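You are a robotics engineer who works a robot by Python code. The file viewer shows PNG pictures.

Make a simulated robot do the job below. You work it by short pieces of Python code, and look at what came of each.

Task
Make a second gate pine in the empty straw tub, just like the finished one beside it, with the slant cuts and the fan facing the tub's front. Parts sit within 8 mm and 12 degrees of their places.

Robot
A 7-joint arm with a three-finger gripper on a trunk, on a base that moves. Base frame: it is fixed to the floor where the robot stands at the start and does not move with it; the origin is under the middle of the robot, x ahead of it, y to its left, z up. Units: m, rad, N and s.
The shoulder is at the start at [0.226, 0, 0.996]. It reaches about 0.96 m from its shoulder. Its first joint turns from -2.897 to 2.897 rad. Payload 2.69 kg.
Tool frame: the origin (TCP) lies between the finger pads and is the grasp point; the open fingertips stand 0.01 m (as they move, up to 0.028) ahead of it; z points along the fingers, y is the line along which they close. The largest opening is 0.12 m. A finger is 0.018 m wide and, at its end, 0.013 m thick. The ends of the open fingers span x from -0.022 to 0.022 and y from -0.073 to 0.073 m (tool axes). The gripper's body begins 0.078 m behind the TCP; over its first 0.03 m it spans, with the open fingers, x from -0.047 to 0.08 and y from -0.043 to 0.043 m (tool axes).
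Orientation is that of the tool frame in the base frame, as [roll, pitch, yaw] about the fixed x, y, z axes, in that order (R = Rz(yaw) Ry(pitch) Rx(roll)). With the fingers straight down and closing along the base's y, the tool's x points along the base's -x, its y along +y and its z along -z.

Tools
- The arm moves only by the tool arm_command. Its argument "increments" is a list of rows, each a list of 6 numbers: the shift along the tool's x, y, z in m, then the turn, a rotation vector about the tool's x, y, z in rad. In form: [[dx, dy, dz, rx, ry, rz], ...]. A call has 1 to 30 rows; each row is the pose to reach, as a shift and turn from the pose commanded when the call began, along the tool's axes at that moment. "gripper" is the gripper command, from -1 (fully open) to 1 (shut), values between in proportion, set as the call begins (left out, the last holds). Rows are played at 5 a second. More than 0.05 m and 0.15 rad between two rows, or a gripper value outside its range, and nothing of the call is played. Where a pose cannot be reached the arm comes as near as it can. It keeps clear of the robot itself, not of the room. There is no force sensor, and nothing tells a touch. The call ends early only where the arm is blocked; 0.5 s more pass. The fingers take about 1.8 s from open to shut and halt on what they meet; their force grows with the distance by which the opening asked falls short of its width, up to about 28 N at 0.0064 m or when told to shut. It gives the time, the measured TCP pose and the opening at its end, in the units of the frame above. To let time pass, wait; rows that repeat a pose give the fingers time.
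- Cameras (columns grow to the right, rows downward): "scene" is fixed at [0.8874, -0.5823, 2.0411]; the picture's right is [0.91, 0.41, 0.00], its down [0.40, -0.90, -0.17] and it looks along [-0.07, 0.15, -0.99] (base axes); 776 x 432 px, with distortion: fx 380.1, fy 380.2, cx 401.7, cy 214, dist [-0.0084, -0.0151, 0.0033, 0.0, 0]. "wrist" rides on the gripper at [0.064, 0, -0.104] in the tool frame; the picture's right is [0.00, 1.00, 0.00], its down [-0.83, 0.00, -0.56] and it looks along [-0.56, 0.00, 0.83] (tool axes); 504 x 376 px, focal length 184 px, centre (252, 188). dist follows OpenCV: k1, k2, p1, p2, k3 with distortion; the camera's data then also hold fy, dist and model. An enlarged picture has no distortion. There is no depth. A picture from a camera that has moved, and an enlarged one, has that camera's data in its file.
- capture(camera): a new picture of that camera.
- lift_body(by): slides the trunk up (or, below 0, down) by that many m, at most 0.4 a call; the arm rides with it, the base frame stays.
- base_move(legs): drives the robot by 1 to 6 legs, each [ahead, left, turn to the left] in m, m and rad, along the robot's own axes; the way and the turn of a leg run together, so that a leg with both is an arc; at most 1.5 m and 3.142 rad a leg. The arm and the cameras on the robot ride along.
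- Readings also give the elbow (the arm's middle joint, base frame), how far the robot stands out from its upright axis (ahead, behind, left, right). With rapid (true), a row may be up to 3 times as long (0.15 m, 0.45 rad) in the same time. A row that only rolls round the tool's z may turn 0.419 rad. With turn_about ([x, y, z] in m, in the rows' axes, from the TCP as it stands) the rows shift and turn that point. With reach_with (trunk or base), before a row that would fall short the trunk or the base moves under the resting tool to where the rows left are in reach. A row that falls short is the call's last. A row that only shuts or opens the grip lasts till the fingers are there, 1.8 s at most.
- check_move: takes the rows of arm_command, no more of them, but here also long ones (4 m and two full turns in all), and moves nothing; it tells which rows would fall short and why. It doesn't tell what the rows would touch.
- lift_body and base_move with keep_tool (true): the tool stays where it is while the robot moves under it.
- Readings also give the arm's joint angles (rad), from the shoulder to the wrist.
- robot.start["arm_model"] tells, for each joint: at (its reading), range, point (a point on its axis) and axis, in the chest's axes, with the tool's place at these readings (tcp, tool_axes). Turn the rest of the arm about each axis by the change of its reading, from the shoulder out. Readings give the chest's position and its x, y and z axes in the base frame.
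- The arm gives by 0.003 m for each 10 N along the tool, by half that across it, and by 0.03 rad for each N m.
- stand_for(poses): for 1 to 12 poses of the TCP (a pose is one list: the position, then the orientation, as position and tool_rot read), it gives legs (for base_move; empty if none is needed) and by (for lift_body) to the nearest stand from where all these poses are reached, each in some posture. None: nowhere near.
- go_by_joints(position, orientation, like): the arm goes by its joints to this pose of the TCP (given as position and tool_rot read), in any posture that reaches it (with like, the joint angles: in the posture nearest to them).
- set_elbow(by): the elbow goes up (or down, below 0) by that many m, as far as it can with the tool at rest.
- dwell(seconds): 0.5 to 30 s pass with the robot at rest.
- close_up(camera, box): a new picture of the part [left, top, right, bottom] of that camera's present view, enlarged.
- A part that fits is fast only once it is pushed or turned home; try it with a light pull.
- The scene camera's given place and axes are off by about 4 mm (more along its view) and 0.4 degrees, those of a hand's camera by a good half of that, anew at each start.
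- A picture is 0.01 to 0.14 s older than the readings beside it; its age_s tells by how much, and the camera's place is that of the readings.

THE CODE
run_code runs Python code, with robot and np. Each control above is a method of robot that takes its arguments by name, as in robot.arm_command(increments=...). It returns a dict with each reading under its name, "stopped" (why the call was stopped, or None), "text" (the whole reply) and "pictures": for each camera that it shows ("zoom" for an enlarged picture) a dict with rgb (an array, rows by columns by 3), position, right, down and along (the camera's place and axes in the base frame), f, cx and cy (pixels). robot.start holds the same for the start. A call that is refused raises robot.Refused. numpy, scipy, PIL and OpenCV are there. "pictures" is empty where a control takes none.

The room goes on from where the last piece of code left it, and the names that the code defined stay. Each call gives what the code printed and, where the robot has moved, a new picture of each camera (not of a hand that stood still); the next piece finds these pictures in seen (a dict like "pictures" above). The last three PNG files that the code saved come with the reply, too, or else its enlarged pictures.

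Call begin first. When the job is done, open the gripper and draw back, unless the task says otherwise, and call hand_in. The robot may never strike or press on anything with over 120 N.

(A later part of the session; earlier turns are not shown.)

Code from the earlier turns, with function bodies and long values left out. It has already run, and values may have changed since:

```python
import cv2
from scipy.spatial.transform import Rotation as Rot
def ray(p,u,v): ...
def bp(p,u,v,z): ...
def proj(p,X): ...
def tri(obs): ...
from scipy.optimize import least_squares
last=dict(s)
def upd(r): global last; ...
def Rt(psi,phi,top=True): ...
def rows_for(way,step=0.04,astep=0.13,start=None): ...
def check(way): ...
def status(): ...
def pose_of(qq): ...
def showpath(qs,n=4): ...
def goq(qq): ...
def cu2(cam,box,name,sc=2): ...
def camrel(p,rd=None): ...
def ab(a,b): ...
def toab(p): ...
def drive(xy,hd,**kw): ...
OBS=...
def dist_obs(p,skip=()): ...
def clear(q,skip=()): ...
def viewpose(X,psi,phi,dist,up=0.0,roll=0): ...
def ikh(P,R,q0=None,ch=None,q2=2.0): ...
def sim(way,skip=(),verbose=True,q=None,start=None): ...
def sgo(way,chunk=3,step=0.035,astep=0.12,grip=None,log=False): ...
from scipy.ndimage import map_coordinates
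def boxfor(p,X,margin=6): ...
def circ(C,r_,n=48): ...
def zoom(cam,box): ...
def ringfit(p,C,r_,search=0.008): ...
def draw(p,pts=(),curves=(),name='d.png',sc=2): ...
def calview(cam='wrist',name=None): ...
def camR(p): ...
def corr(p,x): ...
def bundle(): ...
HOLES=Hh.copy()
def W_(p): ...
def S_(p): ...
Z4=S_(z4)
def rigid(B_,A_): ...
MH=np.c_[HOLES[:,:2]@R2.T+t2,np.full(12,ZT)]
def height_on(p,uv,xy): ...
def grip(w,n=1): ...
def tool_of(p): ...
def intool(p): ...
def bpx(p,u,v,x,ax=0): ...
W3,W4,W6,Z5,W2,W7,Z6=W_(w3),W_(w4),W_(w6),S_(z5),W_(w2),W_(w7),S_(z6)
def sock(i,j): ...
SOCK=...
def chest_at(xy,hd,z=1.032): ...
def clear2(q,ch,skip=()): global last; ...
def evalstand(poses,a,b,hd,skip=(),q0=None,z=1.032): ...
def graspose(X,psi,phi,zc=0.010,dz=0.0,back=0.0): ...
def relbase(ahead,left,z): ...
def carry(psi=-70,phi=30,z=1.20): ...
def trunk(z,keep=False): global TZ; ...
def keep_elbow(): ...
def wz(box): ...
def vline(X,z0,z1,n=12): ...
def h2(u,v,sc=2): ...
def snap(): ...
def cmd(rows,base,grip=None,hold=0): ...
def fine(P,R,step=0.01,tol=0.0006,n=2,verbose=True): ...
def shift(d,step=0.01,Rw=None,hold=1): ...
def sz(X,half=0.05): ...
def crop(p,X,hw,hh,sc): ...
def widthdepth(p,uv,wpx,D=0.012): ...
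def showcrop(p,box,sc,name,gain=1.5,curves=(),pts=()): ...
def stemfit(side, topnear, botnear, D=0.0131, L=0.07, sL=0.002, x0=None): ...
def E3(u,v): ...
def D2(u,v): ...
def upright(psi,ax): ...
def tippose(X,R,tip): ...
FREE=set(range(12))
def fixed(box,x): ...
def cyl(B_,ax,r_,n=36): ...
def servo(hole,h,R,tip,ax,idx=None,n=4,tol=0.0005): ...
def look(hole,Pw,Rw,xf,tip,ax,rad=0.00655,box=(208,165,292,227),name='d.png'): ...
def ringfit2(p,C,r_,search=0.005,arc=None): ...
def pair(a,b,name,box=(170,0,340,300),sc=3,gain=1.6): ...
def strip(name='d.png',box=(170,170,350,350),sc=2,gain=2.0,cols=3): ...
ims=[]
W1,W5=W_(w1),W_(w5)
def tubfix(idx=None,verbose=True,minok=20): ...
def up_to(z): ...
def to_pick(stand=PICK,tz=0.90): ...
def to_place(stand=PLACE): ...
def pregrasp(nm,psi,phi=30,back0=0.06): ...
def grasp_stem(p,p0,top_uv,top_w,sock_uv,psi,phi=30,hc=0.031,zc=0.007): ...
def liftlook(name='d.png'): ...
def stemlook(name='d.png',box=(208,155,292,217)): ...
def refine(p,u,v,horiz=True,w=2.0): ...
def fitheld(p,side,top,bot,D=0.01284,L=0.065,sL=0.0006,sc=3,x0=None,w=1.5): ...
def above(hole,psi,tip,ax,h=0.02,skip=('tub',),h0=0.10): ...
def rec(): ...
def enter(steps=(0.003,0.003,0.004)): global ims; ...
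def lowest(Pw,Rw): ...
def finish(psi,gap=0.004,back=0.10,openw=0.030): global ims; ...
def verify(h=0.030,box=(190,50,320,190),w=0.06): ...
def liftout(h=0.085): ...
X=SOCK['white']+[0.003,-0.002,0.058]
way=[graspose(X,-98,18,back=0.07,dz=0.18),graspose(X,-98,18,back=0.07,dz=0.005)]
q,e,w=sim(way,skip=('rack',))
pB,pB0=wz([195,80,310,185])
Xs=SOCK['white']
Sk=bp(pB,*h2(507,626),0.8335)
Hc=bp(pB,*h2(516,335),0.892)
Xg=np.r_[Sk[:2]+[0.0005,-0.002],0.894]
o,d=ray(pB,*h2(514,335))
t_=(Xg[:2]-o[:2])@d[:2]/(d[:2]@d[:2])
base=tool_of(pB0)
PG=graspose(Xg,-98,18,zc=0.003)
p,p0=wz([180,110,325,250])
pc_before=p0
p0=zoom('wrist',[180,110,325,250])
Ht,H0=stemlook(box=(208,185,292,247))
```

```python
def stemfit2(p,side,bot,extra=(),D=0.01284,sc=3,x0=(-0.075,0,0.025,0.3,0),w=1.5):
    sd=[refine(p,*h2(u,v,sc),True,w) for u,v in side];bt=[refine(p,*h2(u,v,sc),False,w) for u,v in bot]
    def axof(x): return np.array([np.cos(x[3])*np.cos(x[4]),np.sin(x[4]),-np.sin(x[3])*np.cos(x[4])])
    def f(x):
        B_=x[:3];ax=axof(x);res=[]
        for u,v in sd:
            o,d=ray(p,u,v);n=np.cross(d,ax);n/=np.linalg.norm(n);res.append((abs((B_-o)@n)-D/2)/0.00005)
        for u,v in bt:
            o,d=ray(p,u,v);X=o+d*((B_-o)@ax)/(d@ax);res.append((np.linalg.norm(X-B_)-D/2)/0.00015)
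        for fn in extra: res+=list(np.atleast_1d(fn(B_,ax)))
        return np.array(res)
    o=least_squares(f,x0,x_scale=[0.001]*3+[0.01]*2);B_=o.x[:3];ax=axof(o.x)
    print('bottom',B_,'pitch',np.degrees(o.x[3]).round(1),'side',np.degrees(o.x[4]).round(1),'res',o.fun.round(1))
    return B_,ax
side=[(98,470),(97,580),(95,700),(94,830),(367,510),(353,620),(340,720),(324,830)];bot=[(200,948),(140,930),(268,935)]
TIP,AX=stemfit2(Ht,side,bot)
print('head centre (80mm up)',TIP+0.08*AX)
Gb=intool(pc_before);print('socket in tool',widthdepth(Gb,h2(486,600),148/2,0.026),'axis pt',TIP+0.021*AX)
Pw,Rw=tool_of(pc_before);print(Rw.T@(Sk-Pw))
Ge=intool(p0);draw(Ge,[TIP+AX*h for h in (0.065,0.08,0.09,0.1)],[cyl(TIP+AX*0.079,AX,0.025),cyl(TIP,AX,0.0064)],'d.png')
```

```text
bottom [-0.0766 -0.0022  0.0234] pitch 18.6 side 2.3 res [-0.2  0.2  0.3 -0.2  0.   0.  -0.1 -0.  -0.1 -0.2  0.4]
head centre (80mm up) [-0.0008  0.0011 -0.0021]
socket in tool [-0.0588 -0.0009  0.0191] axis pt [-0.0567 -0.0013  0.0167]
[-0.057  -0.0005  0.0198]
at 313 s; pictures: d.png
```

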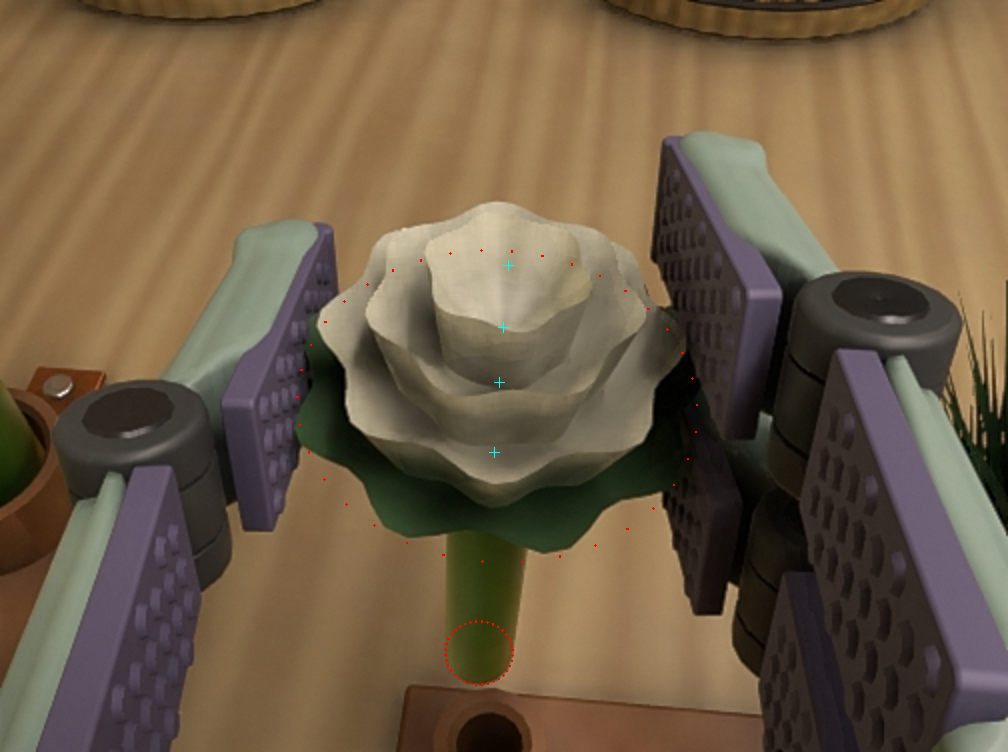

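```python
CAMO=intool(H0)['position']
def deeper(tip,d): v=tip-CAMO;return tip+d*v/np.linalg.norm(v)
TIP=deeper(TIP,0.0012)
to_place();hole=7;PSI=-90
RP=above(hole,PSI,TIP,AX,h0=0.14)
Pw,Rw,xf=servo(hole,0.012,RP,TIP,AX,n=1)
Pw,Rw,xf=servo(hole,0.004,RP,TIP,AX,tol=0.0006)
look(hole,Pw,Rw,xf,TIP,AX,0.0064,box=(208,195,292,257))
```

```text
base [0.1636, -0.2787, -0.24] [ 0.2245 -0.2324] None
t 325.0 P [ 0.8812 -0.6169  1.2005] rpy [ 3.131 -1.049 -1.209] open 0.0466 
 q [-0.974  1.941  1.114  1.721  1.038  0.881  0.066] elbow [0.6501, -0.1326, 1.1742] chest [0.2867, -0.3083, 1.031] stopped None
sim: err 0.0 clear (0.033, 'hand', 'model') q [-0.71  1.99  1.83  1.65 -0.23  0.5   1.5 ] elbow [ 0.7  -0.21  1.17]
t 330.2 P [ 0.8875 -0.7232  1.0153] rpy [ 3.013 -1.245 -1.44 ] open 0.0466 
 q [-0.747  1.911  1.737  1.669  0.012  0.48   1.309] elbow [0.6977, -0.1951, 1.145] chest [0.2867, -0.308, 1.0314] stopped None
rings [(7, 53, 8.2)] corr [-0.1 -1.7  1.5] res 0.4  tip err mm [-3.6  0.6 10.5] axis [-0.0014  0.002   1.    ]
rings [(7, 44, 8.14)] corr [ 0.9 -1.7  0.3] res 0.1  tip err mm [ 1.4 -0.6 -1.4] axis [-0.0006  0.0005  1.    ]
rings [(7, 44, 8.16)] corr [ 0.9 -1.6  0.6] res 0.1  tip err mm [ 1.4 -0.8  6.2] axis [-0.0006  0.0006  1.    ]
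rings [(7, 34, 8.19)] corr [ 0.9 -0.8  0.4] res 0.2  tip err mm [ 1.8 -0.5 -0.1] axis [-0.0012  0.0023  1.    ]
rings [(7, 32, 8.19)] corr [ 0.4 -0.7  0.3] res 0.2  tip err mm [-0.4 -0.   0.3] axis [-0.0009 -0.0004  1.    ]
at 332 s; pictures: scene, wrist, d.png
```

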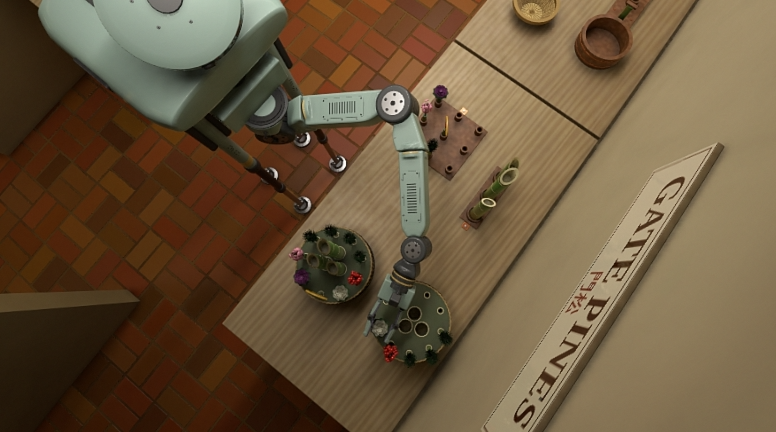

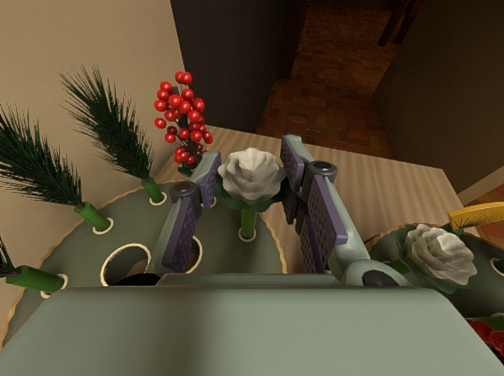

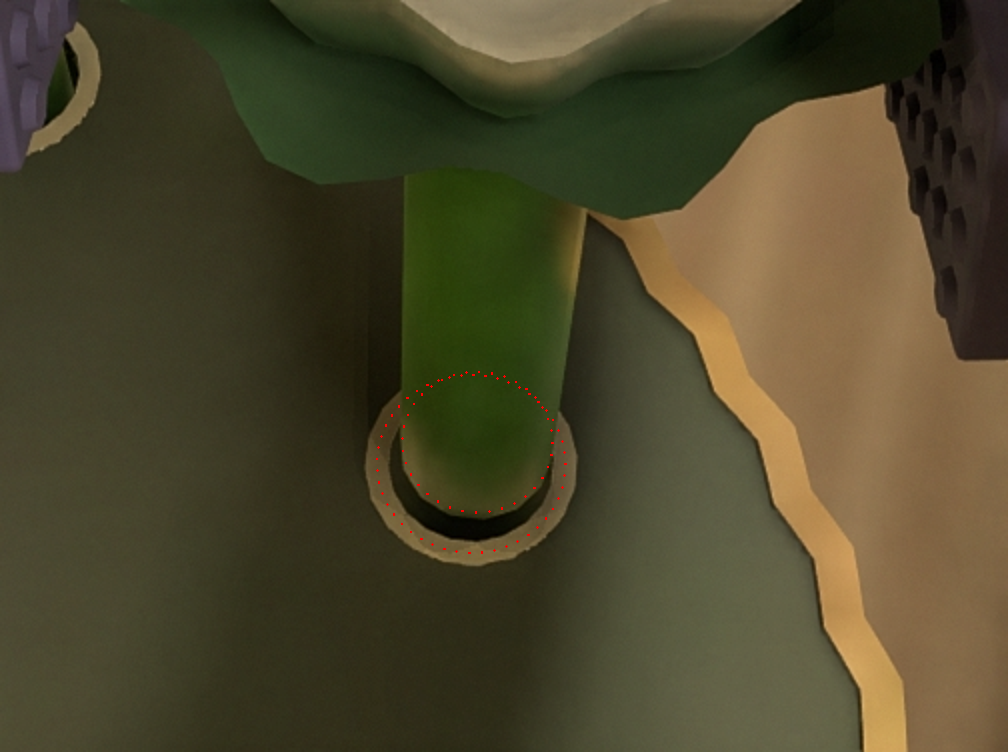

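```python
RBOX=[208,195,292,257]
def rec():
    p0=zoom('wrist',RBOX);Pw,Rw=tool_of(p0);print('tip-hole',((Pw+Rw@TIP-HOLES[hole])*1e3).round(1),'open',last['opening']);ims.append(p0)
def fl(psi,f,l): 
    a=np.radians(psi);return np.array([f*np.cos(a)-l*np.sin(a),f*np.sin(a)+l*np.cos(a),0])
ims=[];shift(fl(PSI,0.0005,0.0004)+[0,0,-0.003],step=0.003);rec()
for d in (0.003,0.004): shift([0,0,-d],step=0.003);rec()
strip(box=(140,0,350,376))
```

```text
tip-hole [-0.  -2.4  2.5] open 0.0466
tip-hole [-0.5  0.2 -2. ] open 0.0466
tip-hole [ 0.5 -0.8 -3.9] open 0.0466
at 334 s; pictures: scene, wrist, d.png
```

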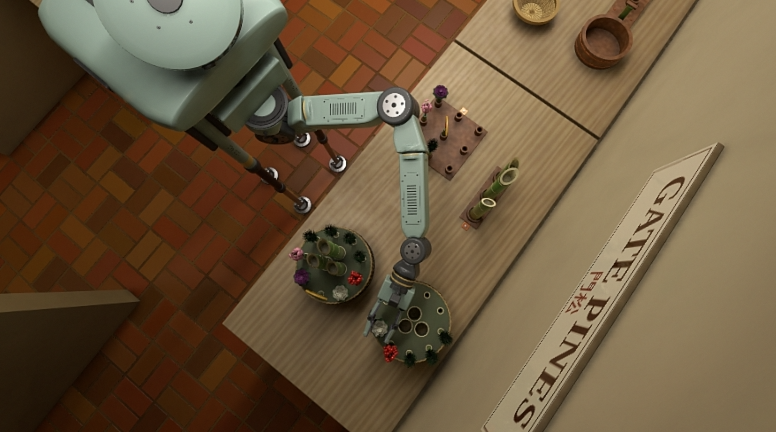

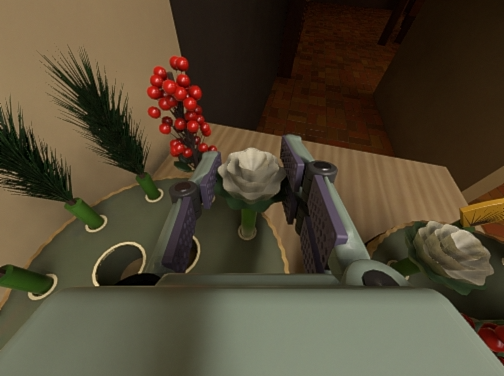

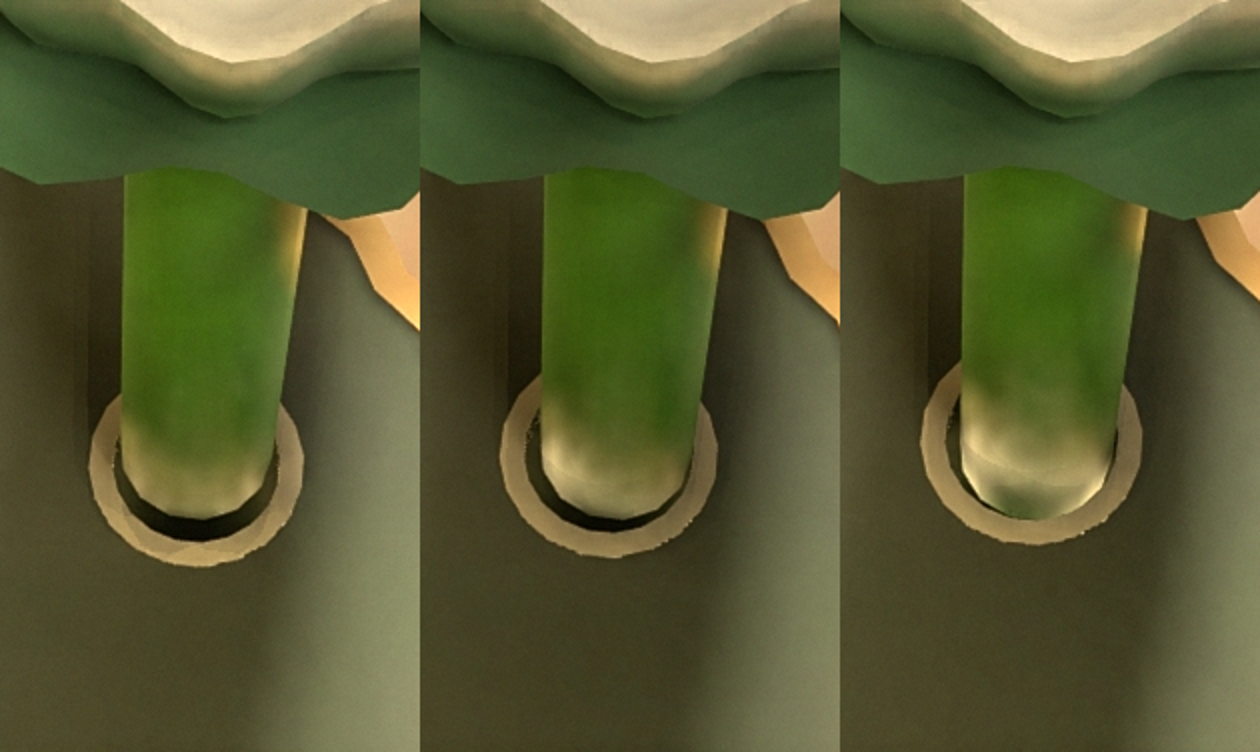

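```python
RBOX=[190,160,310,250];ims=[]
for d in (0.009,0.009,0.008): shift([0,0,-d],step=0.003);rec()
strip(box=(100,0,400,376),sc=1)
zs=sz(HOLES[7]+[0,0,0.05]);draw(zs,name='e.png',sc=1)
```

```text
tip-hole [  1.2  -0.4 -12.4] open 0.0466
tip-hole [  2.6  -0.4 -22.5] open 0.0466
tip-hole [  1.2  -2.1 -31.4] open 0.0466
at 337 s; pictures: scene, wrist, d.png, e.png
```

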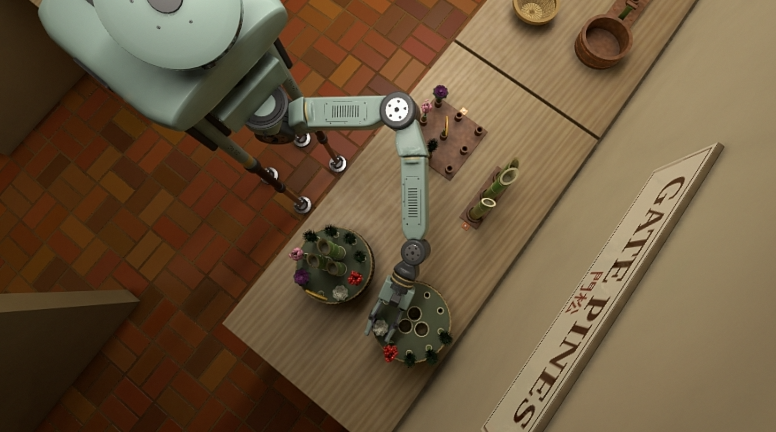

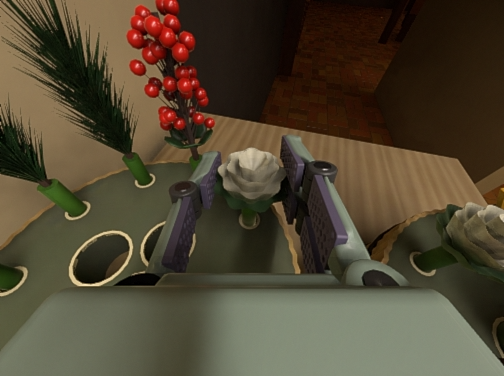

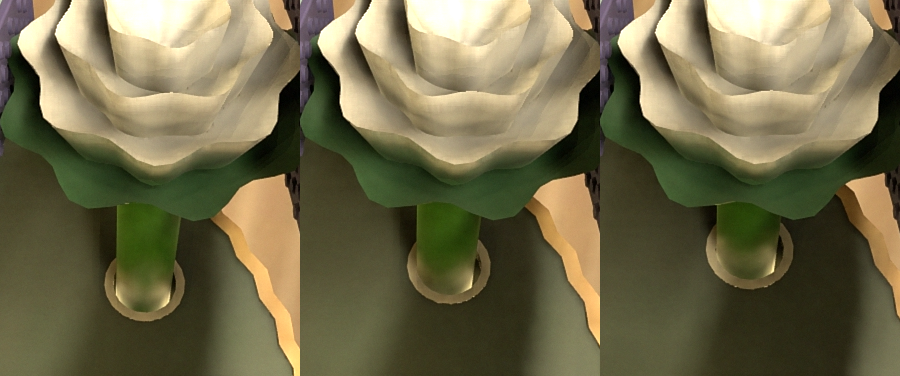

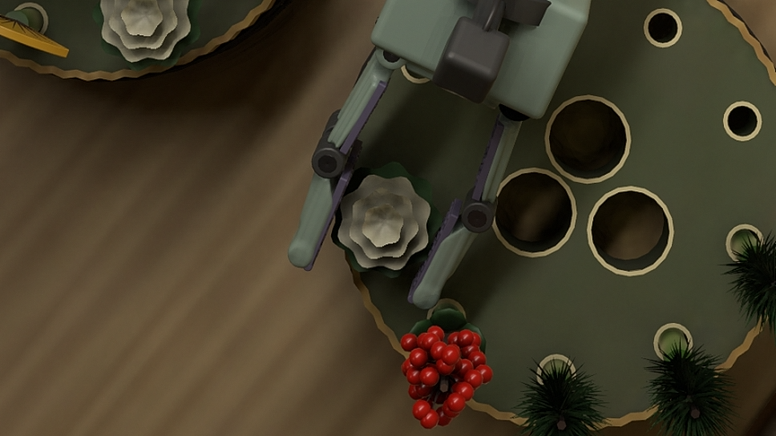

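```python
shift([0,0,-0.002]);grip(0.052);grip(0.059);upd(robot.dwell(seconds=0.5))
shift(fl(PSI,-0.045,0)+[0,0,0.005],step=0.012);shift(fl(PSI,-0.04,0.01)+[0,0,0.02],step=0.02);FREE.discard(7)
verify(box=(150,40,350,210),w=0.07)
```

```text
rings [(0, 72, 8.13), (2, 72, 8.15), (8, 47, 8.18), (9, 41, 19.55), (10, 42, 19.56), (11, 22, 19.58)] corr [ 0.8 -0.6 -0.5] res 0.9
at 342 s; pictures: scene, wrist, d.png
```

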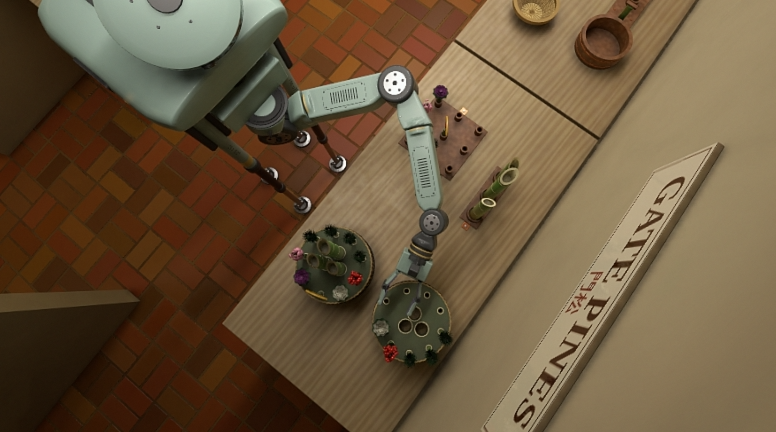

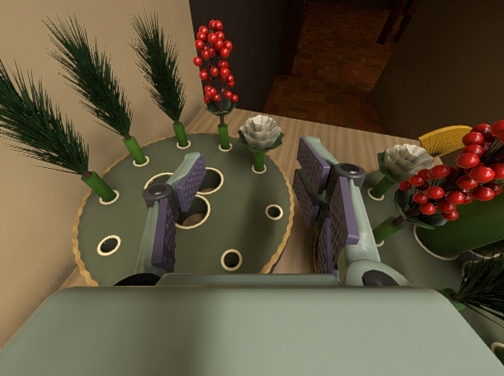

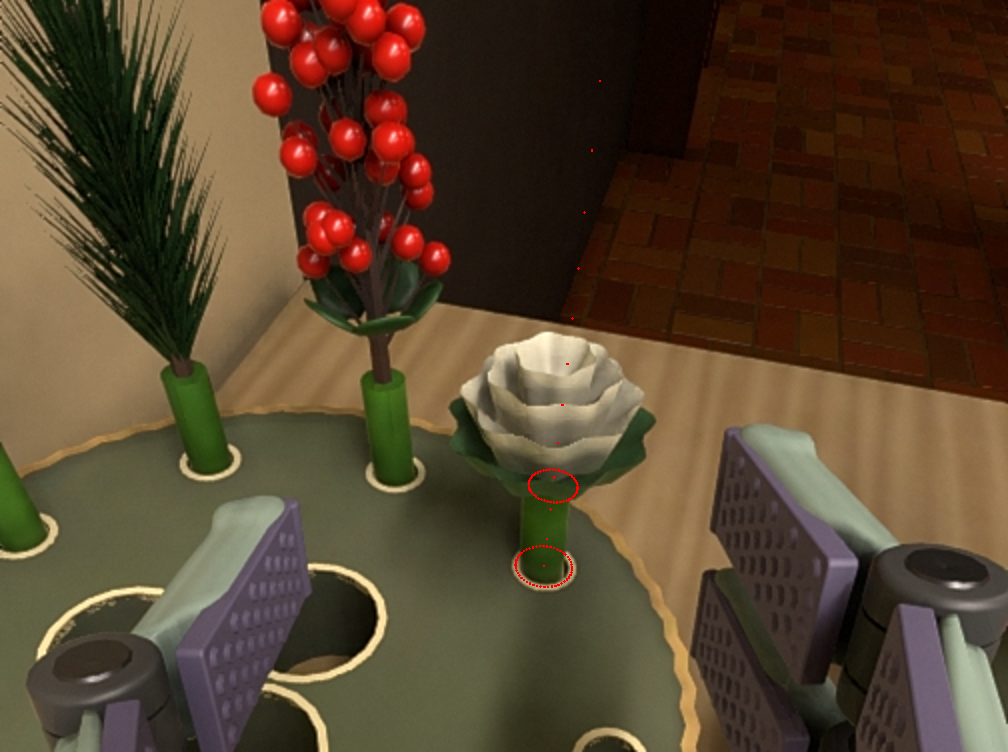

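```python
BAM={'short':np.array([1.058,-0.148]),'tall':np.array([1.040,-0.222]),'mid':np.array([1.022,-0.298])}
OBS.pop('rack',None)
for k in ('purple','plum','pineMR','fan'): OBS['r_'+k]=(SOCK[k][:2],0.03,{'purple':0.915,'plum':0.98,'pineMR':0.99,'fan':0.93}[k])
for i in (3,4,5,6): OBS['t%d'%i]=(HOLES[i,:2],0.024,1.055)
OBS['t7']=(HOLES[7,:2],0.026,0.98)
def tst(nm,z,psis,stands,tz,phi=30,skip=()):
    for a,b in stands:
        print(nm,a,b,tz)
        for psi in psis:
            X=np.r_[BAM[nm],z]
            o=evalstand([graspose(X,psi,phi,back=0.06),graspose(X,psi,phi),graspose(X,psi,phi,dz=0.16)],a,b,-13.6,skip=('rb_'+nm,)+skip,z=tz)
            print('  ',psi,[(float(x[0]),float(x[1]),float(x[2][0]),x[2][2]) for x in o],o[1][3])
tst('short',0.912,(-10,-45,-80),[(0.15,0.15),(0.15,0.3),(0.22,0.3)],0.95)
tst('tall',1.012,(-15,-30),[(0.15,0.15),(0.15,0.3)],1.03,skip=('rb_short',))
tst('mid',0.965,(-122,-100),[(0.26,0.1),(0.26,0.25)],1.0,skip=('rb_short','rb_tall'))
```

```text
short 0.15 0.15 0.95
   -10 [(0.0, 0.5, -0.007, 'r_pineMR'), (0.0, 0.6, 0.007, 'r_pineMR'), (0.0, 0.79, 0.057, 'rb_tall')] [-0.82  2.    1.67  1.86  2.26  1.01 -1.49]
   -45 [(0.0, 0.65, 0.058, 'r_fan'), (0.0, 0.82, 0.069, 'rb_tall'), (0.0, 1.02, 0.088, 'rb_tall')] [-1.    2.    1.72  1.74  1.48  0.34 -0.36]
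   -80 [(0.0, 0.73, 0.122, 'table'), (0.0, 0.61, 0.085, 'rb_tall'), (0.0, 0.86, 0.107, 'rb_tall')] [-0.82  1.99  1.95  1.24 -0.    0.87  1.37]
short 0.15 0.3 0.95
   -10 [(0.0, 0.6, -0.007, 'r_pineMR'), (0.0, 0.62, 0.007, 'r_pineMR'), (0.0, 0.62, 0.057, 'rb_tall')] [-0.44  2.    1.73  1.71  2.25  1.2  -1.6 ]
   -45 [(0.0, 0.63, 0.058, 'r_fan'), (0.0, 0.83, 0.069, 'rb_tall'), (0.0, 1.03, 0.089, 'rb_tall')] [-0.7   2.    1.72  1.73  1.97  0.49 -0.96]
   -80 [(0.0, 0.8, 0.122, 'table'), (0.0, 0.67, 0.085, 'rb_tall'), (0.0, 1.01, 0.107, 'rb_tall')] [-0.64  1.99  1.9   1.34  0.15  0.63  1.13]
short 0.22 0.3 0.95
   -10 [(0.0, 0.45, -0.007, 'r_pineMR'), (0.0, 0.6, 0.007, 'r_pineMR'), (0.0, 0.48, 0.057, 'rb_tall')] [-0.52  2.    1.64  1.95  2.26  1.35 -1.69]
   -45 [(0.0, 0.39, 0.058, 'r_fan'), (0.0, 0.58, 0.069, 'rb_tall'), (0.0, 0.78, 0.088, 'rb_tall')] [-0.83  2.    1.62  1.99  2.13  0.6  -1.15]
   -80 [(0.0, 0.82, 0.122, 'table'), (0.0, 0.81, 0.085, 'rb_tall'), (0.0, 1.12, 0.107, 'rb_tall')] [-0.82  2.    1.75  1.66  0.35  0.5   0.95]
tall 0.15 0.15 1.03
   -15 [(0.0, 0.55, 0.042, 'r_pineMR'), (0.0, 0.64, 0.06, 'rb_mid'), (0.0, 0.75, 0.163, 'rb_mid')] [-0.69  2.    1.64  1.81  2.22  1.04 -1.44]
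   -30 [(0.0, 0.54, 0.055, 'r_pineMR'), (0.0, 0.75, 0.075, 'rb_mid'), (0.0, 0.97, 0.171, 'rb_mid')] [-0.81  2.    1.63  1.82  2.12  0.73 -1.19]
tall 0.15 0.3 1.03
   -15 [(0.0, 0.63, 0.042, 'r_pineMR'), (0.0, 0.66, 0.06, 'rb_mid'), (0.0, 0.62, 0.163, 'rb_mid')] [-0.29  2.    1.73  1.59  2.21  1.18 -1.52]
   -30 [(0.0, 0.64, 0.055, 'r_pineMR'), (0.0, 0.69, 0.075, 'rb_mid'), (0.0, 0.87, 0.171, 'rb_mid')] [-0.43  2.    1.7   1.66  2.17  0.9  -1.34]
mid 0.26 0.1 1.0
   -122 [(0.0, 0.41, 0.036, 'wall'), (0.0, 0.51, 0.054, 'wall'), (0.0, 0.31, 0.054, 'wall')] [-0.56  2.    2.05  1.09 -0.1   1.44  1.71]
   -100 [(0.0, 0.8, 0.108, 'r_plum'), (0.0, 0.75, 0.099, 'r_plum'), (0.0, 0.81, 0.1, 'r_plum')] [-0.85  2.    1.81  1.5   0.06  0.94  1.42]
mid 0.26 0.25 1.0
   -122 [(0.0, 0.59, 0.036, 'wall'), (0.0, 0.49, 0.054, 'wall'), (0.0, 0.48, 0.054, 'wall')] [-0.31  1.99  2.07  1.05 -0.13  1.26  1.6 ]
   -100 [(0.0, 0.83, 0.137, 'wall'), (0.0, 0.75, 0.134, 'wall'), (0.0, 1.0, 0.134, 'wall')] [-0.57  2.    1.82  1.49  0.13  0.72  1.24]
at 342 s; pictures: none, as the robot has not moved
```

```python
BSTAND=(0.19,0.24)
def carry2(): return (relbase(0.70,-0.14,1.24),Rt(-60,30))
grip(0.12);up_to(1.15);sgo([carry2()]);drive(ab(*BSTAND),-13.6)
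BC=np.array([1.04,-0.222,0.99])
v1=viewpose(BC,-50,15,0.30);v2=viewpose(BC,-15,20,0.30)
print(v1[0],v2[0]);q,e,w=sim([v1,v2]);assert e<0.002 and w[0]>0.02
sgo([v1]);status();b1,b10=wz([165,75,340,270]);draw(b1,name='d.png')
sgo([v2]);status();b2,b20=wz([165,85,340,265]);draw(b2,name='e.png')
```

```text
base [0.2422, 0.202, -0.236] [0.1879 0.2533] None
t 354.4 P [ 0.8915 -0.1009  1.2428] rpy [-3.138 -1.047 -1.053] open 0.1196 
 q [-1.218  2.101  0.935  1.906  1.03   0.864 -0.227] elbow [0.6531, 0.3819, 1.2237] chest [0.3656, 0.1707, 1.0238] stopped None
[ 0.9669 -0.1349  1.1269] [ 0.9421 -0.1958  1.1363]
sim: err 0.0 clear (0.13, 'hand', 'r_pineMR') q [-0.56  2.    1.28  2.05  2.28  1.55 -1.52] elbow [0.78 0.22 1.18]
t 356.4 P [ 0.9658 -0.137   1.127 ] rpy [ 3.131 -1.309 -0.862] open 0.1196 
 q [-1.054  1.789  1.216  2.136  2.068  0.67  -0.904] elbow [0.7265, 0.3778, 1.112] chest [0.3654, 0.1705, 1.0233] stopped None
t 359.8 P [ 0.9432 -0.1953  1.1359] rpy [ 3.141 -1.225 -0.259] open 0.1196 
 q [-0.545  1.948  1.25   2.044  2.314  1.592 -1.48 ] elbow [0.7878, 0.2136, 1.1667] chest [0.3661, 0.1706, 1.0222] stopped None
at 360 s; pictures: scene, wrist, d.png, e.png
```

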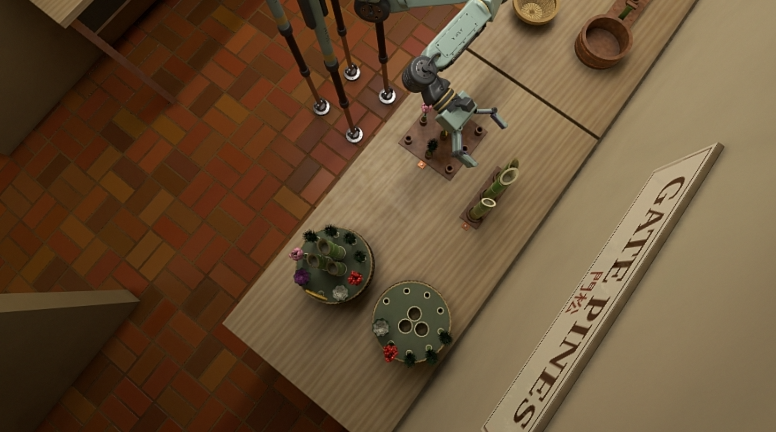

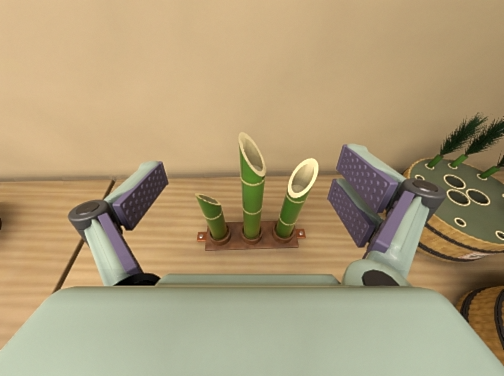

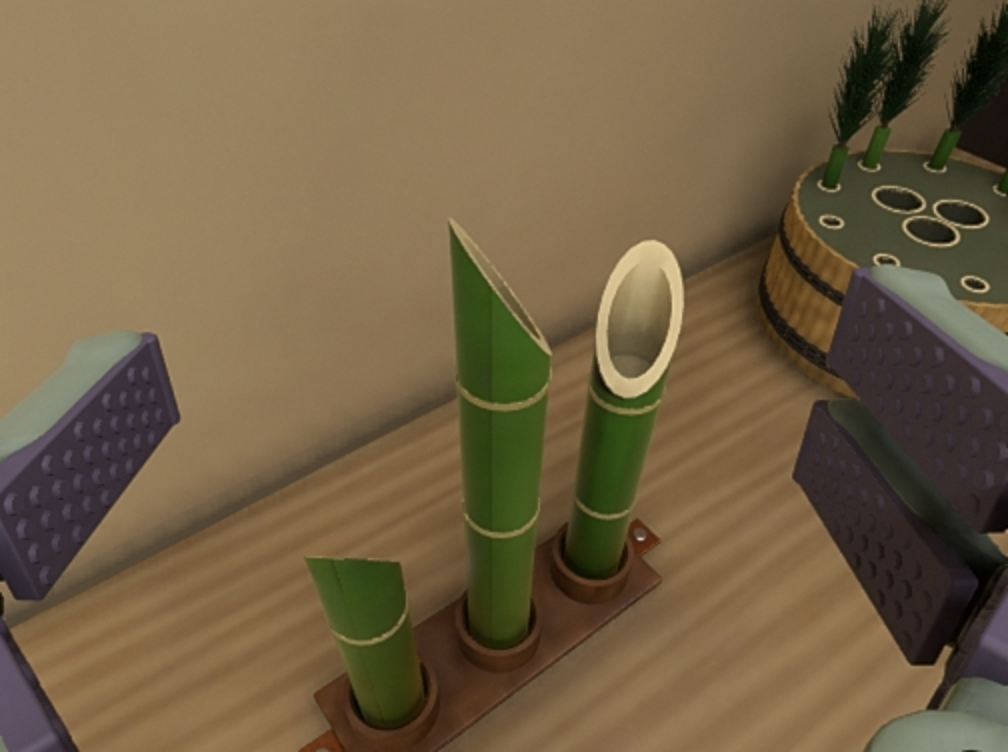

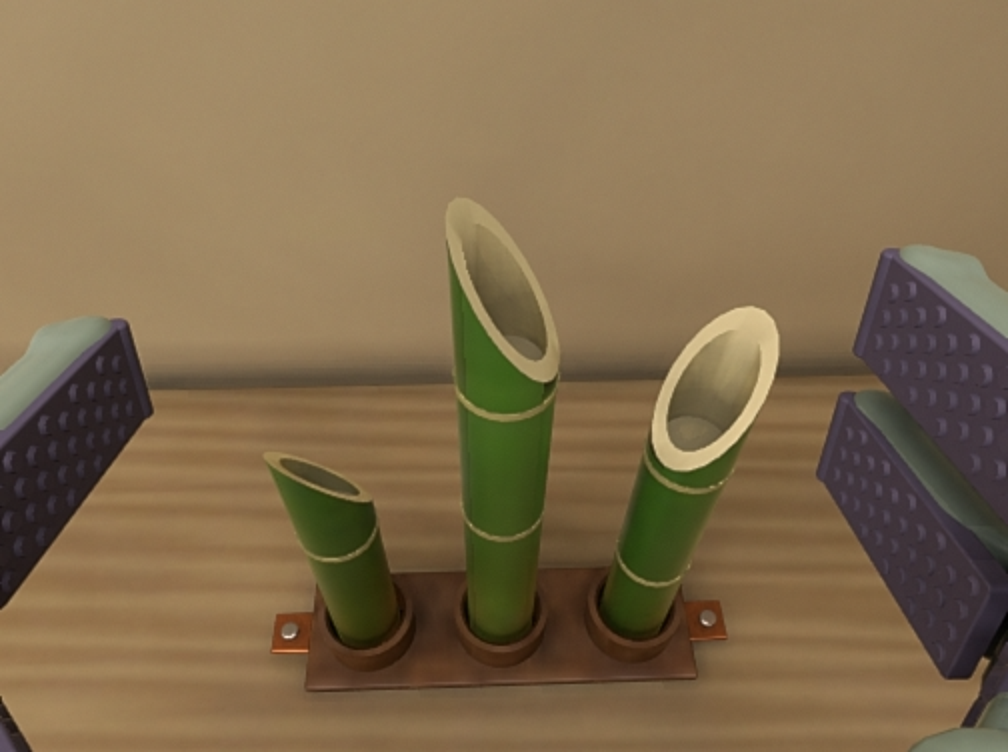

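```python
BR=0.0178;SL=1.68;BRI=0.0135
def bam_curves(m,p,z0=0.84,R=None,sl=None,ri=None,inner=True):
    # m: x,y,z of rim centre, azimuth of the cut's low side, tilt x, tilt y. z0: length below rim centre if negative
    R=R or BR;sl=sl or SL;ri=ri or BRI
    C=np.array(m[:3]);Rm=Rot.from_rotvec([-m[5],m[4],0]).as_matrix()@Rot.from_euler('z',m[3]).as_matrix();ax=Rm[:,2]
    th=np.linspace(0,2*np.pi,40,endpoint=False)
    def rim(r_,t_): return C+(np.c_[r_*np.cos(t_),r_*np.sin(t_),-sl*r_*np.cos(t_)])@Rm.T
    o=np.array(p['position']);nrm=Rm@np.array([sl,0,1]);face=(o-C)@nrm/np.linalg.norm(nrm)/np.linalg.norm(o-C)
    X=rim(R,th);T_=rim(R,th+0.01)-X;vis=(np.einsum('ij,ij->i',o-X,np.c_[np.cos(th),np.sin(th),0*th]@Rm.T)>0)|(face>0.12)
    P=[X];Tn=[T_];V=[vis]
    if inner: X=rim(ri,th);P.append(X);Tn.append(rim(ri,th+0.01)-X);V.append(np.full(40,face>0.25))
    v=o-C;v=v-ax*(v@ax);dd=np.linalg.norm(v);v/=dd;sd=np.cross(ax,v);a=R/dd
    ln=(C[2]-z0) if z0>0 else -z0
    for sg in (1,-1):
        off=R*(a*v+sg*np.sqrt(1-a*a)*sd);top=-sl*(off@Rm[:,0])-0.004
        hs=np.linspace(-ln,top,24);P.append(C+off+np.outer(hs,ax));Tn.append(np.tile(ax*0.001,(24,1)));V.append(np.ones(24,bool))
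    return np.concatenate(P),np.concatenate(Tn),np.concatenate(V)
def edges(p,X,T_,w):
    g=cv2.GaussianBlur(np.sqrt(p['rgb'].astype(np.float32)),(0,0),0.7)
    uv=proj(p,X);t2_=proj(p,X+T_)-uv;n=np.c_[-t2_[:,1],t2_[:,0]];n/=np.linalg.norm(n,axis=1)[:,None]+1e-12
    ts=np.arange(-w-1,w+1.01,0.25);Q=uv[:,None]+ts[None,:,None]*n[:,None]
    I=np.stack([map_coordinates(g[...,c],[Q[...,1],Q[...,0]],order=1,mode='nearest') for c in range(3)],-1)
    gr=np.linalg.norm(I[:,8:]-I[:,:-8],axis=2);tt=ts[4:-4];k=np.argmax(gr*np.exp(-0.25*(tt/w)**2),1);st=gr[np.arange(len(k)),k]
    h,w_=g.shape[:2];ok=(st>0.6)&(k>0)&(k<len(tt)-1)&(uv[:,0]>2)&(uv[:,1]>2)&(uv[:,0]<w_-3)&(uv[:,1]<h-3)
    return uv+tt[k][:,None]*n,n,ok
def bamfit(ms,pics,z0=0.84,shape=False,posefree=True,ws=(4,3,2,1.5,1.5),tiltsd=0.03,mask=None):
    nb=len(ms);x=np.r_[np.ravel(ms),BR,SL,BRI,np.zeros(6*len(pics))];x00=x.copy()
    def un(x): return x[:6*nb].reshape(nb,6),x[6*nb:6*nb+3],x[6*nb+3:].reshape(-1,6)
    for w in ws:
        M_,sh,nz_=un(x);obs=[]
        for j,p in enumerate(pics):
            pc=corr(p,nz_[j])
            for i in range(nb):
                X,T_,V=bam_curves(M_[i],pc,z0,*sh);uv,n,ok=edges(pc,X,T_,w);ok&=V
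                if mask is not None: ok&=mask(j,i,X,uv)
                obs.append((j,i,uv,n,ok))
        def f(x):
            M_,sh,nz_=un(x);pcs=[corr(p,nz_[j]) for j,p in enumerate(pics)]
            res=[(nz_[:,:3]/(0.001 if posefree else 1e-5)).ravel()*3,(nz_[:,3:]/(0.001 if posefree else 1e-5)).ravel()*3,M_[:,4:].ravel()/tiltsd,(sh-x00[6*nb:6*nb+3])/(np.array([0.002,0.3,0.002]) if shape else 1e-6)]
            n0=sum(len(a) for a in res)
            for j,i,uv,n,ok in obs:
                X,_,_=bam_curves(M_[i],pcs[j],z0,*sh);e=(np.einsum('ij,ij->i',proj(pcs[j],X)-uv,n))[ok]/0.5
                res.append(np.sign(e)*np.sqrt(2*np.log1p(e*e/2)))
            return np.concatenate(res)
        o=least_squares(f,x,x_scale='jac',max_nfev=15);x=o.x
    M_,sh,nz_=un(x);print('rms',np.sqrt(np.mean(o.fun**2)).round(2),'n',len(o.fun),'shape',sh)
    for m in M_: print('  rim centre',m[:3],'azimuth',np.degrees(m[3]).round(1),'tilt deg',np.degrees(m[4:]).round(2))
    return M_,sh,[corr(p,nz_[j]) for j,p in enumerate(pics)]
def bamdraw(M_,p,name,z0=0.84,sc=2):
    cs=[]
    for m in M_: X,T_,V=bam_curves(m,p,z0);cs.append(X[V])
    draw(p,[],cs,name,sc)
for nm,ob in {'tall tip':[(b1,*h2(450,218)),(b2,*h2(457,198))],'mid tip':[(b1,*h2(655,240)),(b2,*h2(760,309))],'short tip':[(b1,*h2(306,557)),(b2,*h2(264,455))],
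  'tall c':[(b1,*h2(500,287)),(b2,*h2(503,291))],'mid c':[(b1,*h2(639,318)),(b2,*h2(715,389))],'short c':[(b1,*h2(354,560)),(b2,*h2(319,478))]}.items(): print(nm,*tri(ob))
M0=np.array([[1.057,-0.151,0.965,np.radians(-62),0,0],[1.039,-0.223,1.066,np.radians(-118),0,0],[1.021,-0.297,1.015,np.radians(119),0,0]])
bamdraw(M0,b1,'d.png');bamdraw(M0,b2,'e.png');bamdraw(M0,Z6,'f.png',sc=1)
```

```text
tall tip [ 1.0507 -0.212   1.0932] [0.0002, 0.0002]
mid tip [ 1.0272 -0.3103  1.0468] [0.0005, 0.0005]
short tip [ 1.0568 -0.1318  0.9843] [0.0002, 0.0002]
tall c [ 1.0388 -0.2228  1.0659] [0.0001, 0.0001]
mid c [ 1.0223 -0.2998  1.0136] [0.0002, 0.0002]
short c [ 1.0541 -0.1491  0.9642] [0.0003, 0.0003]
at 360 s; pictures: d.png, e.png, f.png
```

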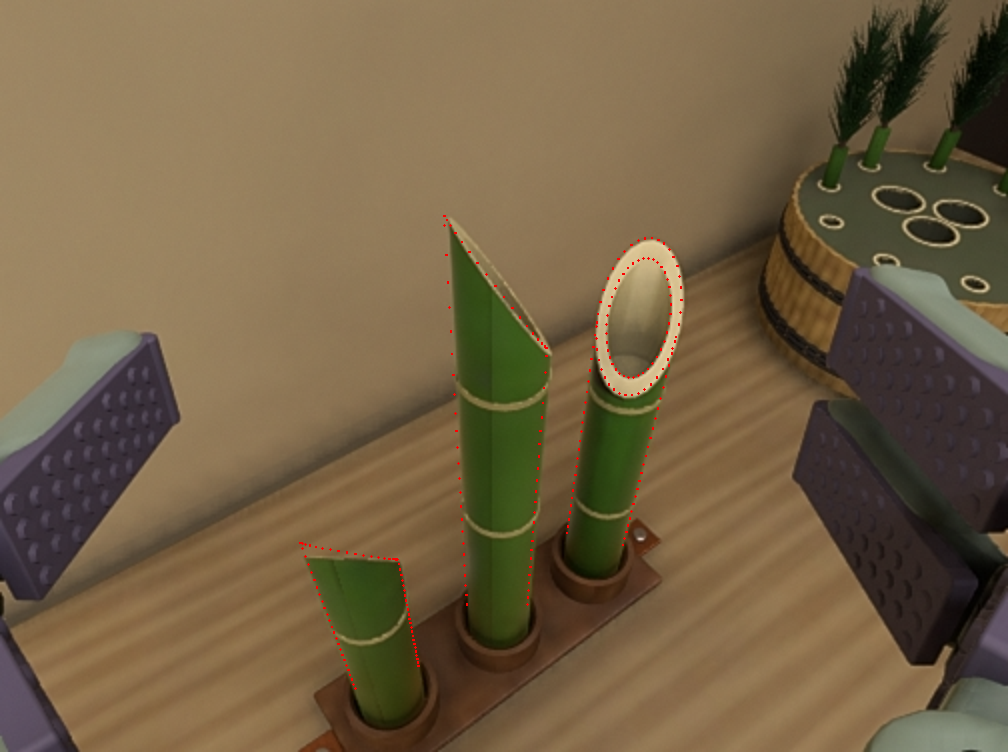

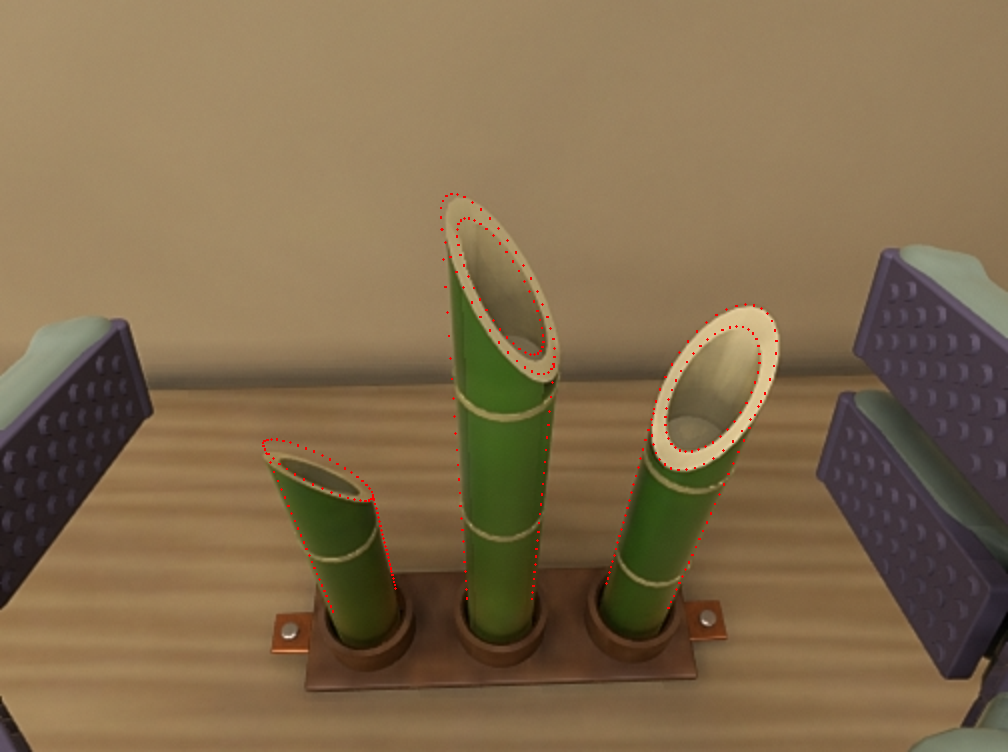

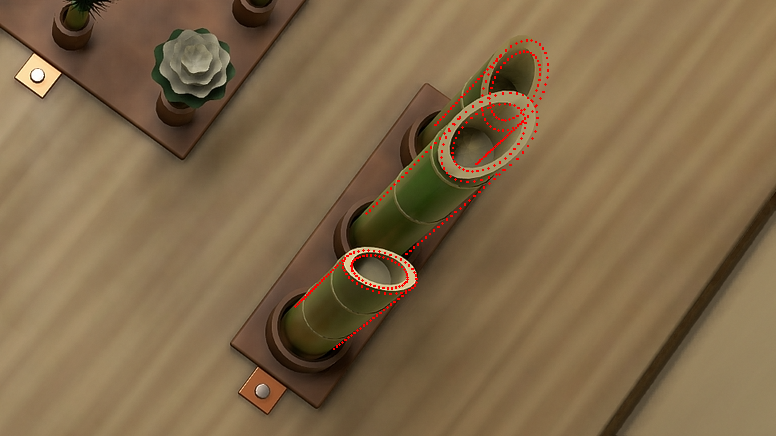

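```python
M0[0,:3]=[1.055,-0.149,0.9635];M0[0,3]=np.radians(-57);M0[1,:3]=[1.039,-0.2235,1.065]
MB,sh,pcs=bamfit(M0,[b1,b2,W2,Z6],shape=True,ws=(4,3,2,2,1.5,1.5))
BR,SL,BRI=sh
bamdraw(MB,pcs[0],'d.png');bamdraw(MB,pcs[1],'e.png');bamdraw(MB,pcs[3],'f.png',sc=1)
```

```text
rms 0.68 n 1218 shape [0.0178 1.6737 0.0133]
  rim centre [ 1.0545 -0.15    0.9645] azimuth -52.9 tilt deg [-0.05 -0.22]
  rim centre [ 1.0374 -0.2234  1.0658] azimuth -123.2 tilt deg [-0.05 -0.06]
  rim centre [ 1.0207 -0.2966  1.0158] azimuth 117.6 tilt deg [-0.03 -0.16]
at 360 s; pictures: d.png, e.png, f.png
```

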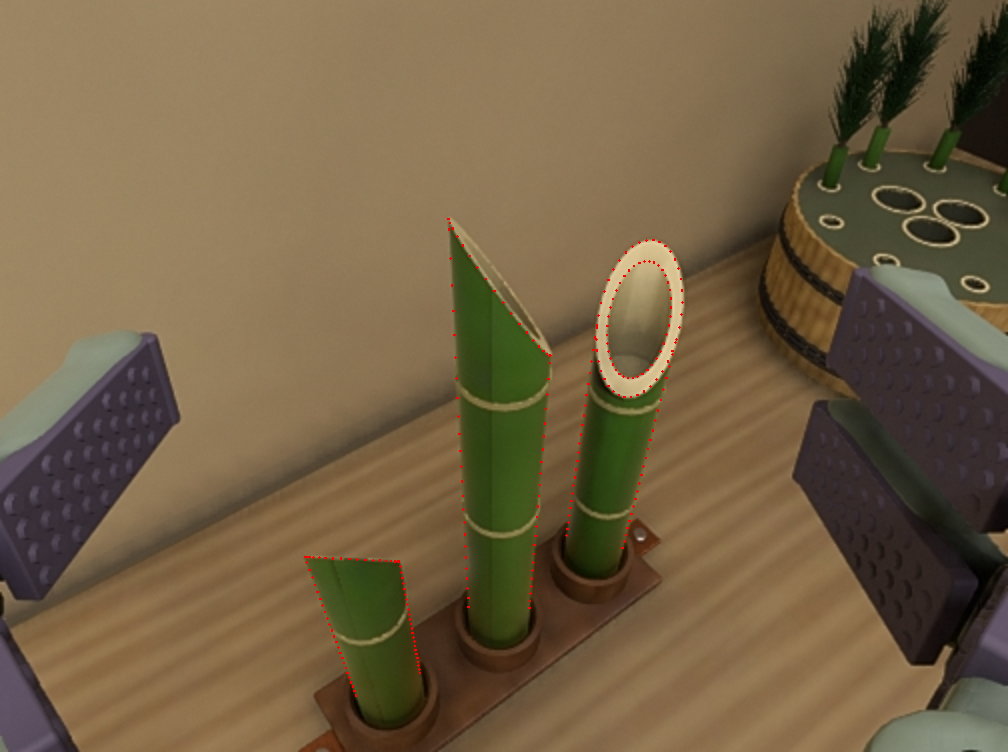

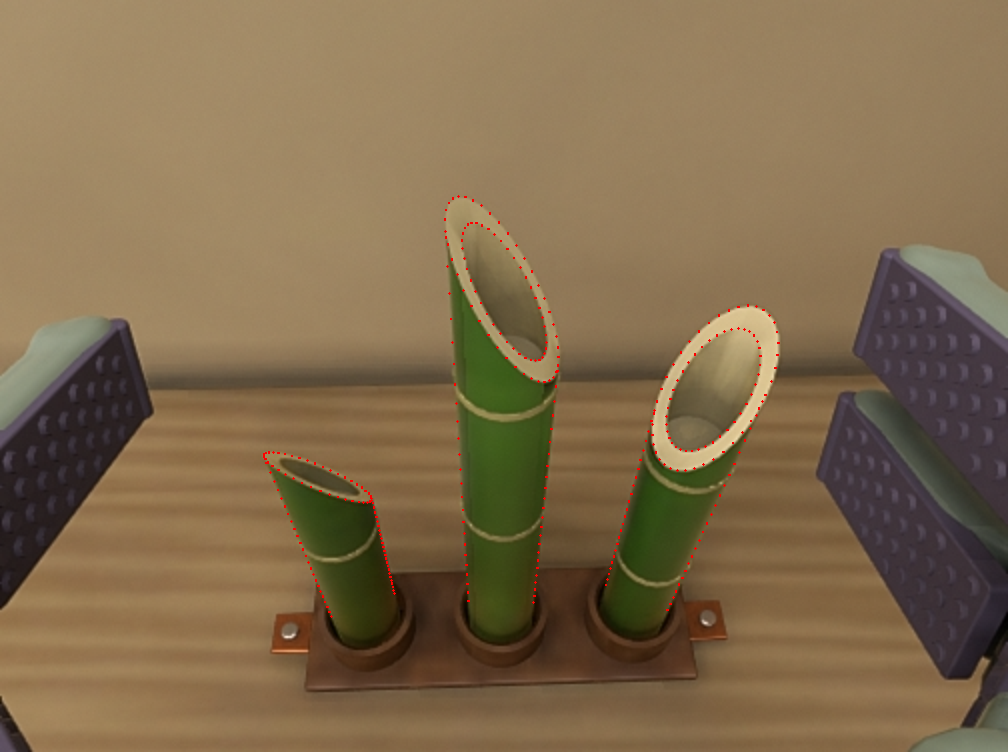

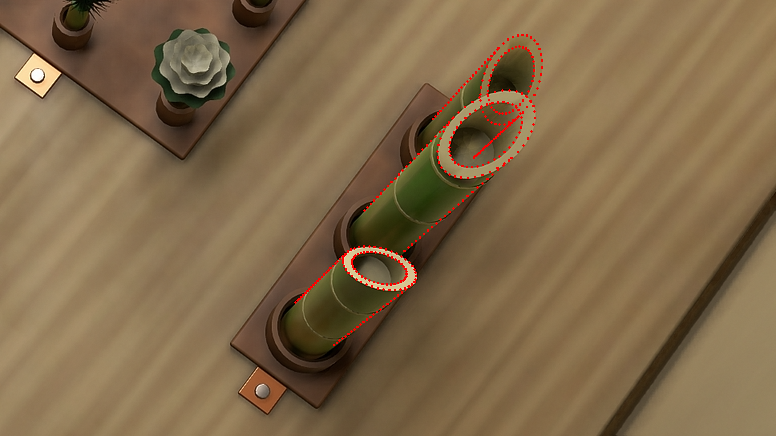

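```python
MM0=np.array([[*MH[10,:2],1.028,np.radians(-87.6),0,0],[*MH[11,:2],1.129,np.radians(-87.6),0,0],[*MH[9,:2],1.079,np.radians(-87.6),0,0]])
MM,_,pcs=bamfit(MM0,[Z4,W1],z0=-0.04,ws=(5,4,3,2,1.5));bamdraw(MM,pcs[0],'f.png',z0=-0.04,sc=1);print('model front',166.86+105.51-360)
BM={'short':MB[0].copy(),'tall':MB[1].copy(),'mid':MB[2].copy()}
def prebam(nm,psi,z,phi=30,dz0=0.12,w=0.058,skip=(),zc=0.004):
    X=np.r_[BM[nm][:2],z]
    way=[graspose(X,psi,phi,zc,back=0.06,dz=dz0),graspose(X,psi,phi,zc,back=0.055,dz=0.012)]
    q,e,wv=sim(way,skip=('rb_'+nm,)+skip);assert e<0.002 and wv[0]>0.005
    grip(w);sgo(way);status()
def seebam(nm,z0=0.845,name='d.png',ws=(5,4,3,2,1.5)):
    p0=snap();pc=W_(p0);X,_,_=bam_curves(BM[nm],pc,z0);uv=proj(pc,X)
    box=[max(0,uv[:,0].min()-15),max(0,uv[:,1].min()-10),min(504,uv[:,0].max()+15),min(275,uv[:,1].max()+25)]
    p,p0=wz(box);M_,_,_=bamfit(BM[nm][None],[p],z0=z0,posefree=False,tiltsd=0.002,ws=ws);bamdraw(M_,p,name,z0)
    return M_[0],p0
trunk(0.97,True)
prebam('short',-30,0.912,dz0=0.17)
m,p0=seebam('short')
```

```text
rms 0.71 n 493 shape [0.0178 1.6737 0.0133]
  rim centre [ 0.7104 -0.6326  1.0309] azimuth -86.6 tilt deg [-0.2   0.28]
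  rim centre [ 0.6871 -0.5917  1.131 ] azimuth -87.1 tilt deg [-0.24  0.49]
  rim centre [ 0.6678 -0.6345  1.0823] azimuth -87.1 tilt deg [-0.76  0.62]
model front -87.63
sim: err 0.0 clear (0.031, 'hand', 'r_fan') q [-0.91  2.    1.6   2.14  2.31  0.87 -1.45] elbow [0.74 0.32 1.12]
t 367.6 P [ 1.0034 -0.1193  0.9233] rpy [ 3.141 -1.045 -0.523] open 0.0579 
 q [-0.906  1.792  1.496  2.15   2.328  1.016 -1.29 ] elbow [0.7596, 0.3388, 1.0546] chest [0.3651, 0.1716, 0.9744] stopped None
rms 0.59 n 75 shape [0.0178 1.6737 0.0133]
  rim centre [ 1.0524 -0.1508  0.9645] azimuth -52.9 tilt deg [-0.08  0.02]
at 368 s; pictures: scene, wrist, f.png, d.png
```

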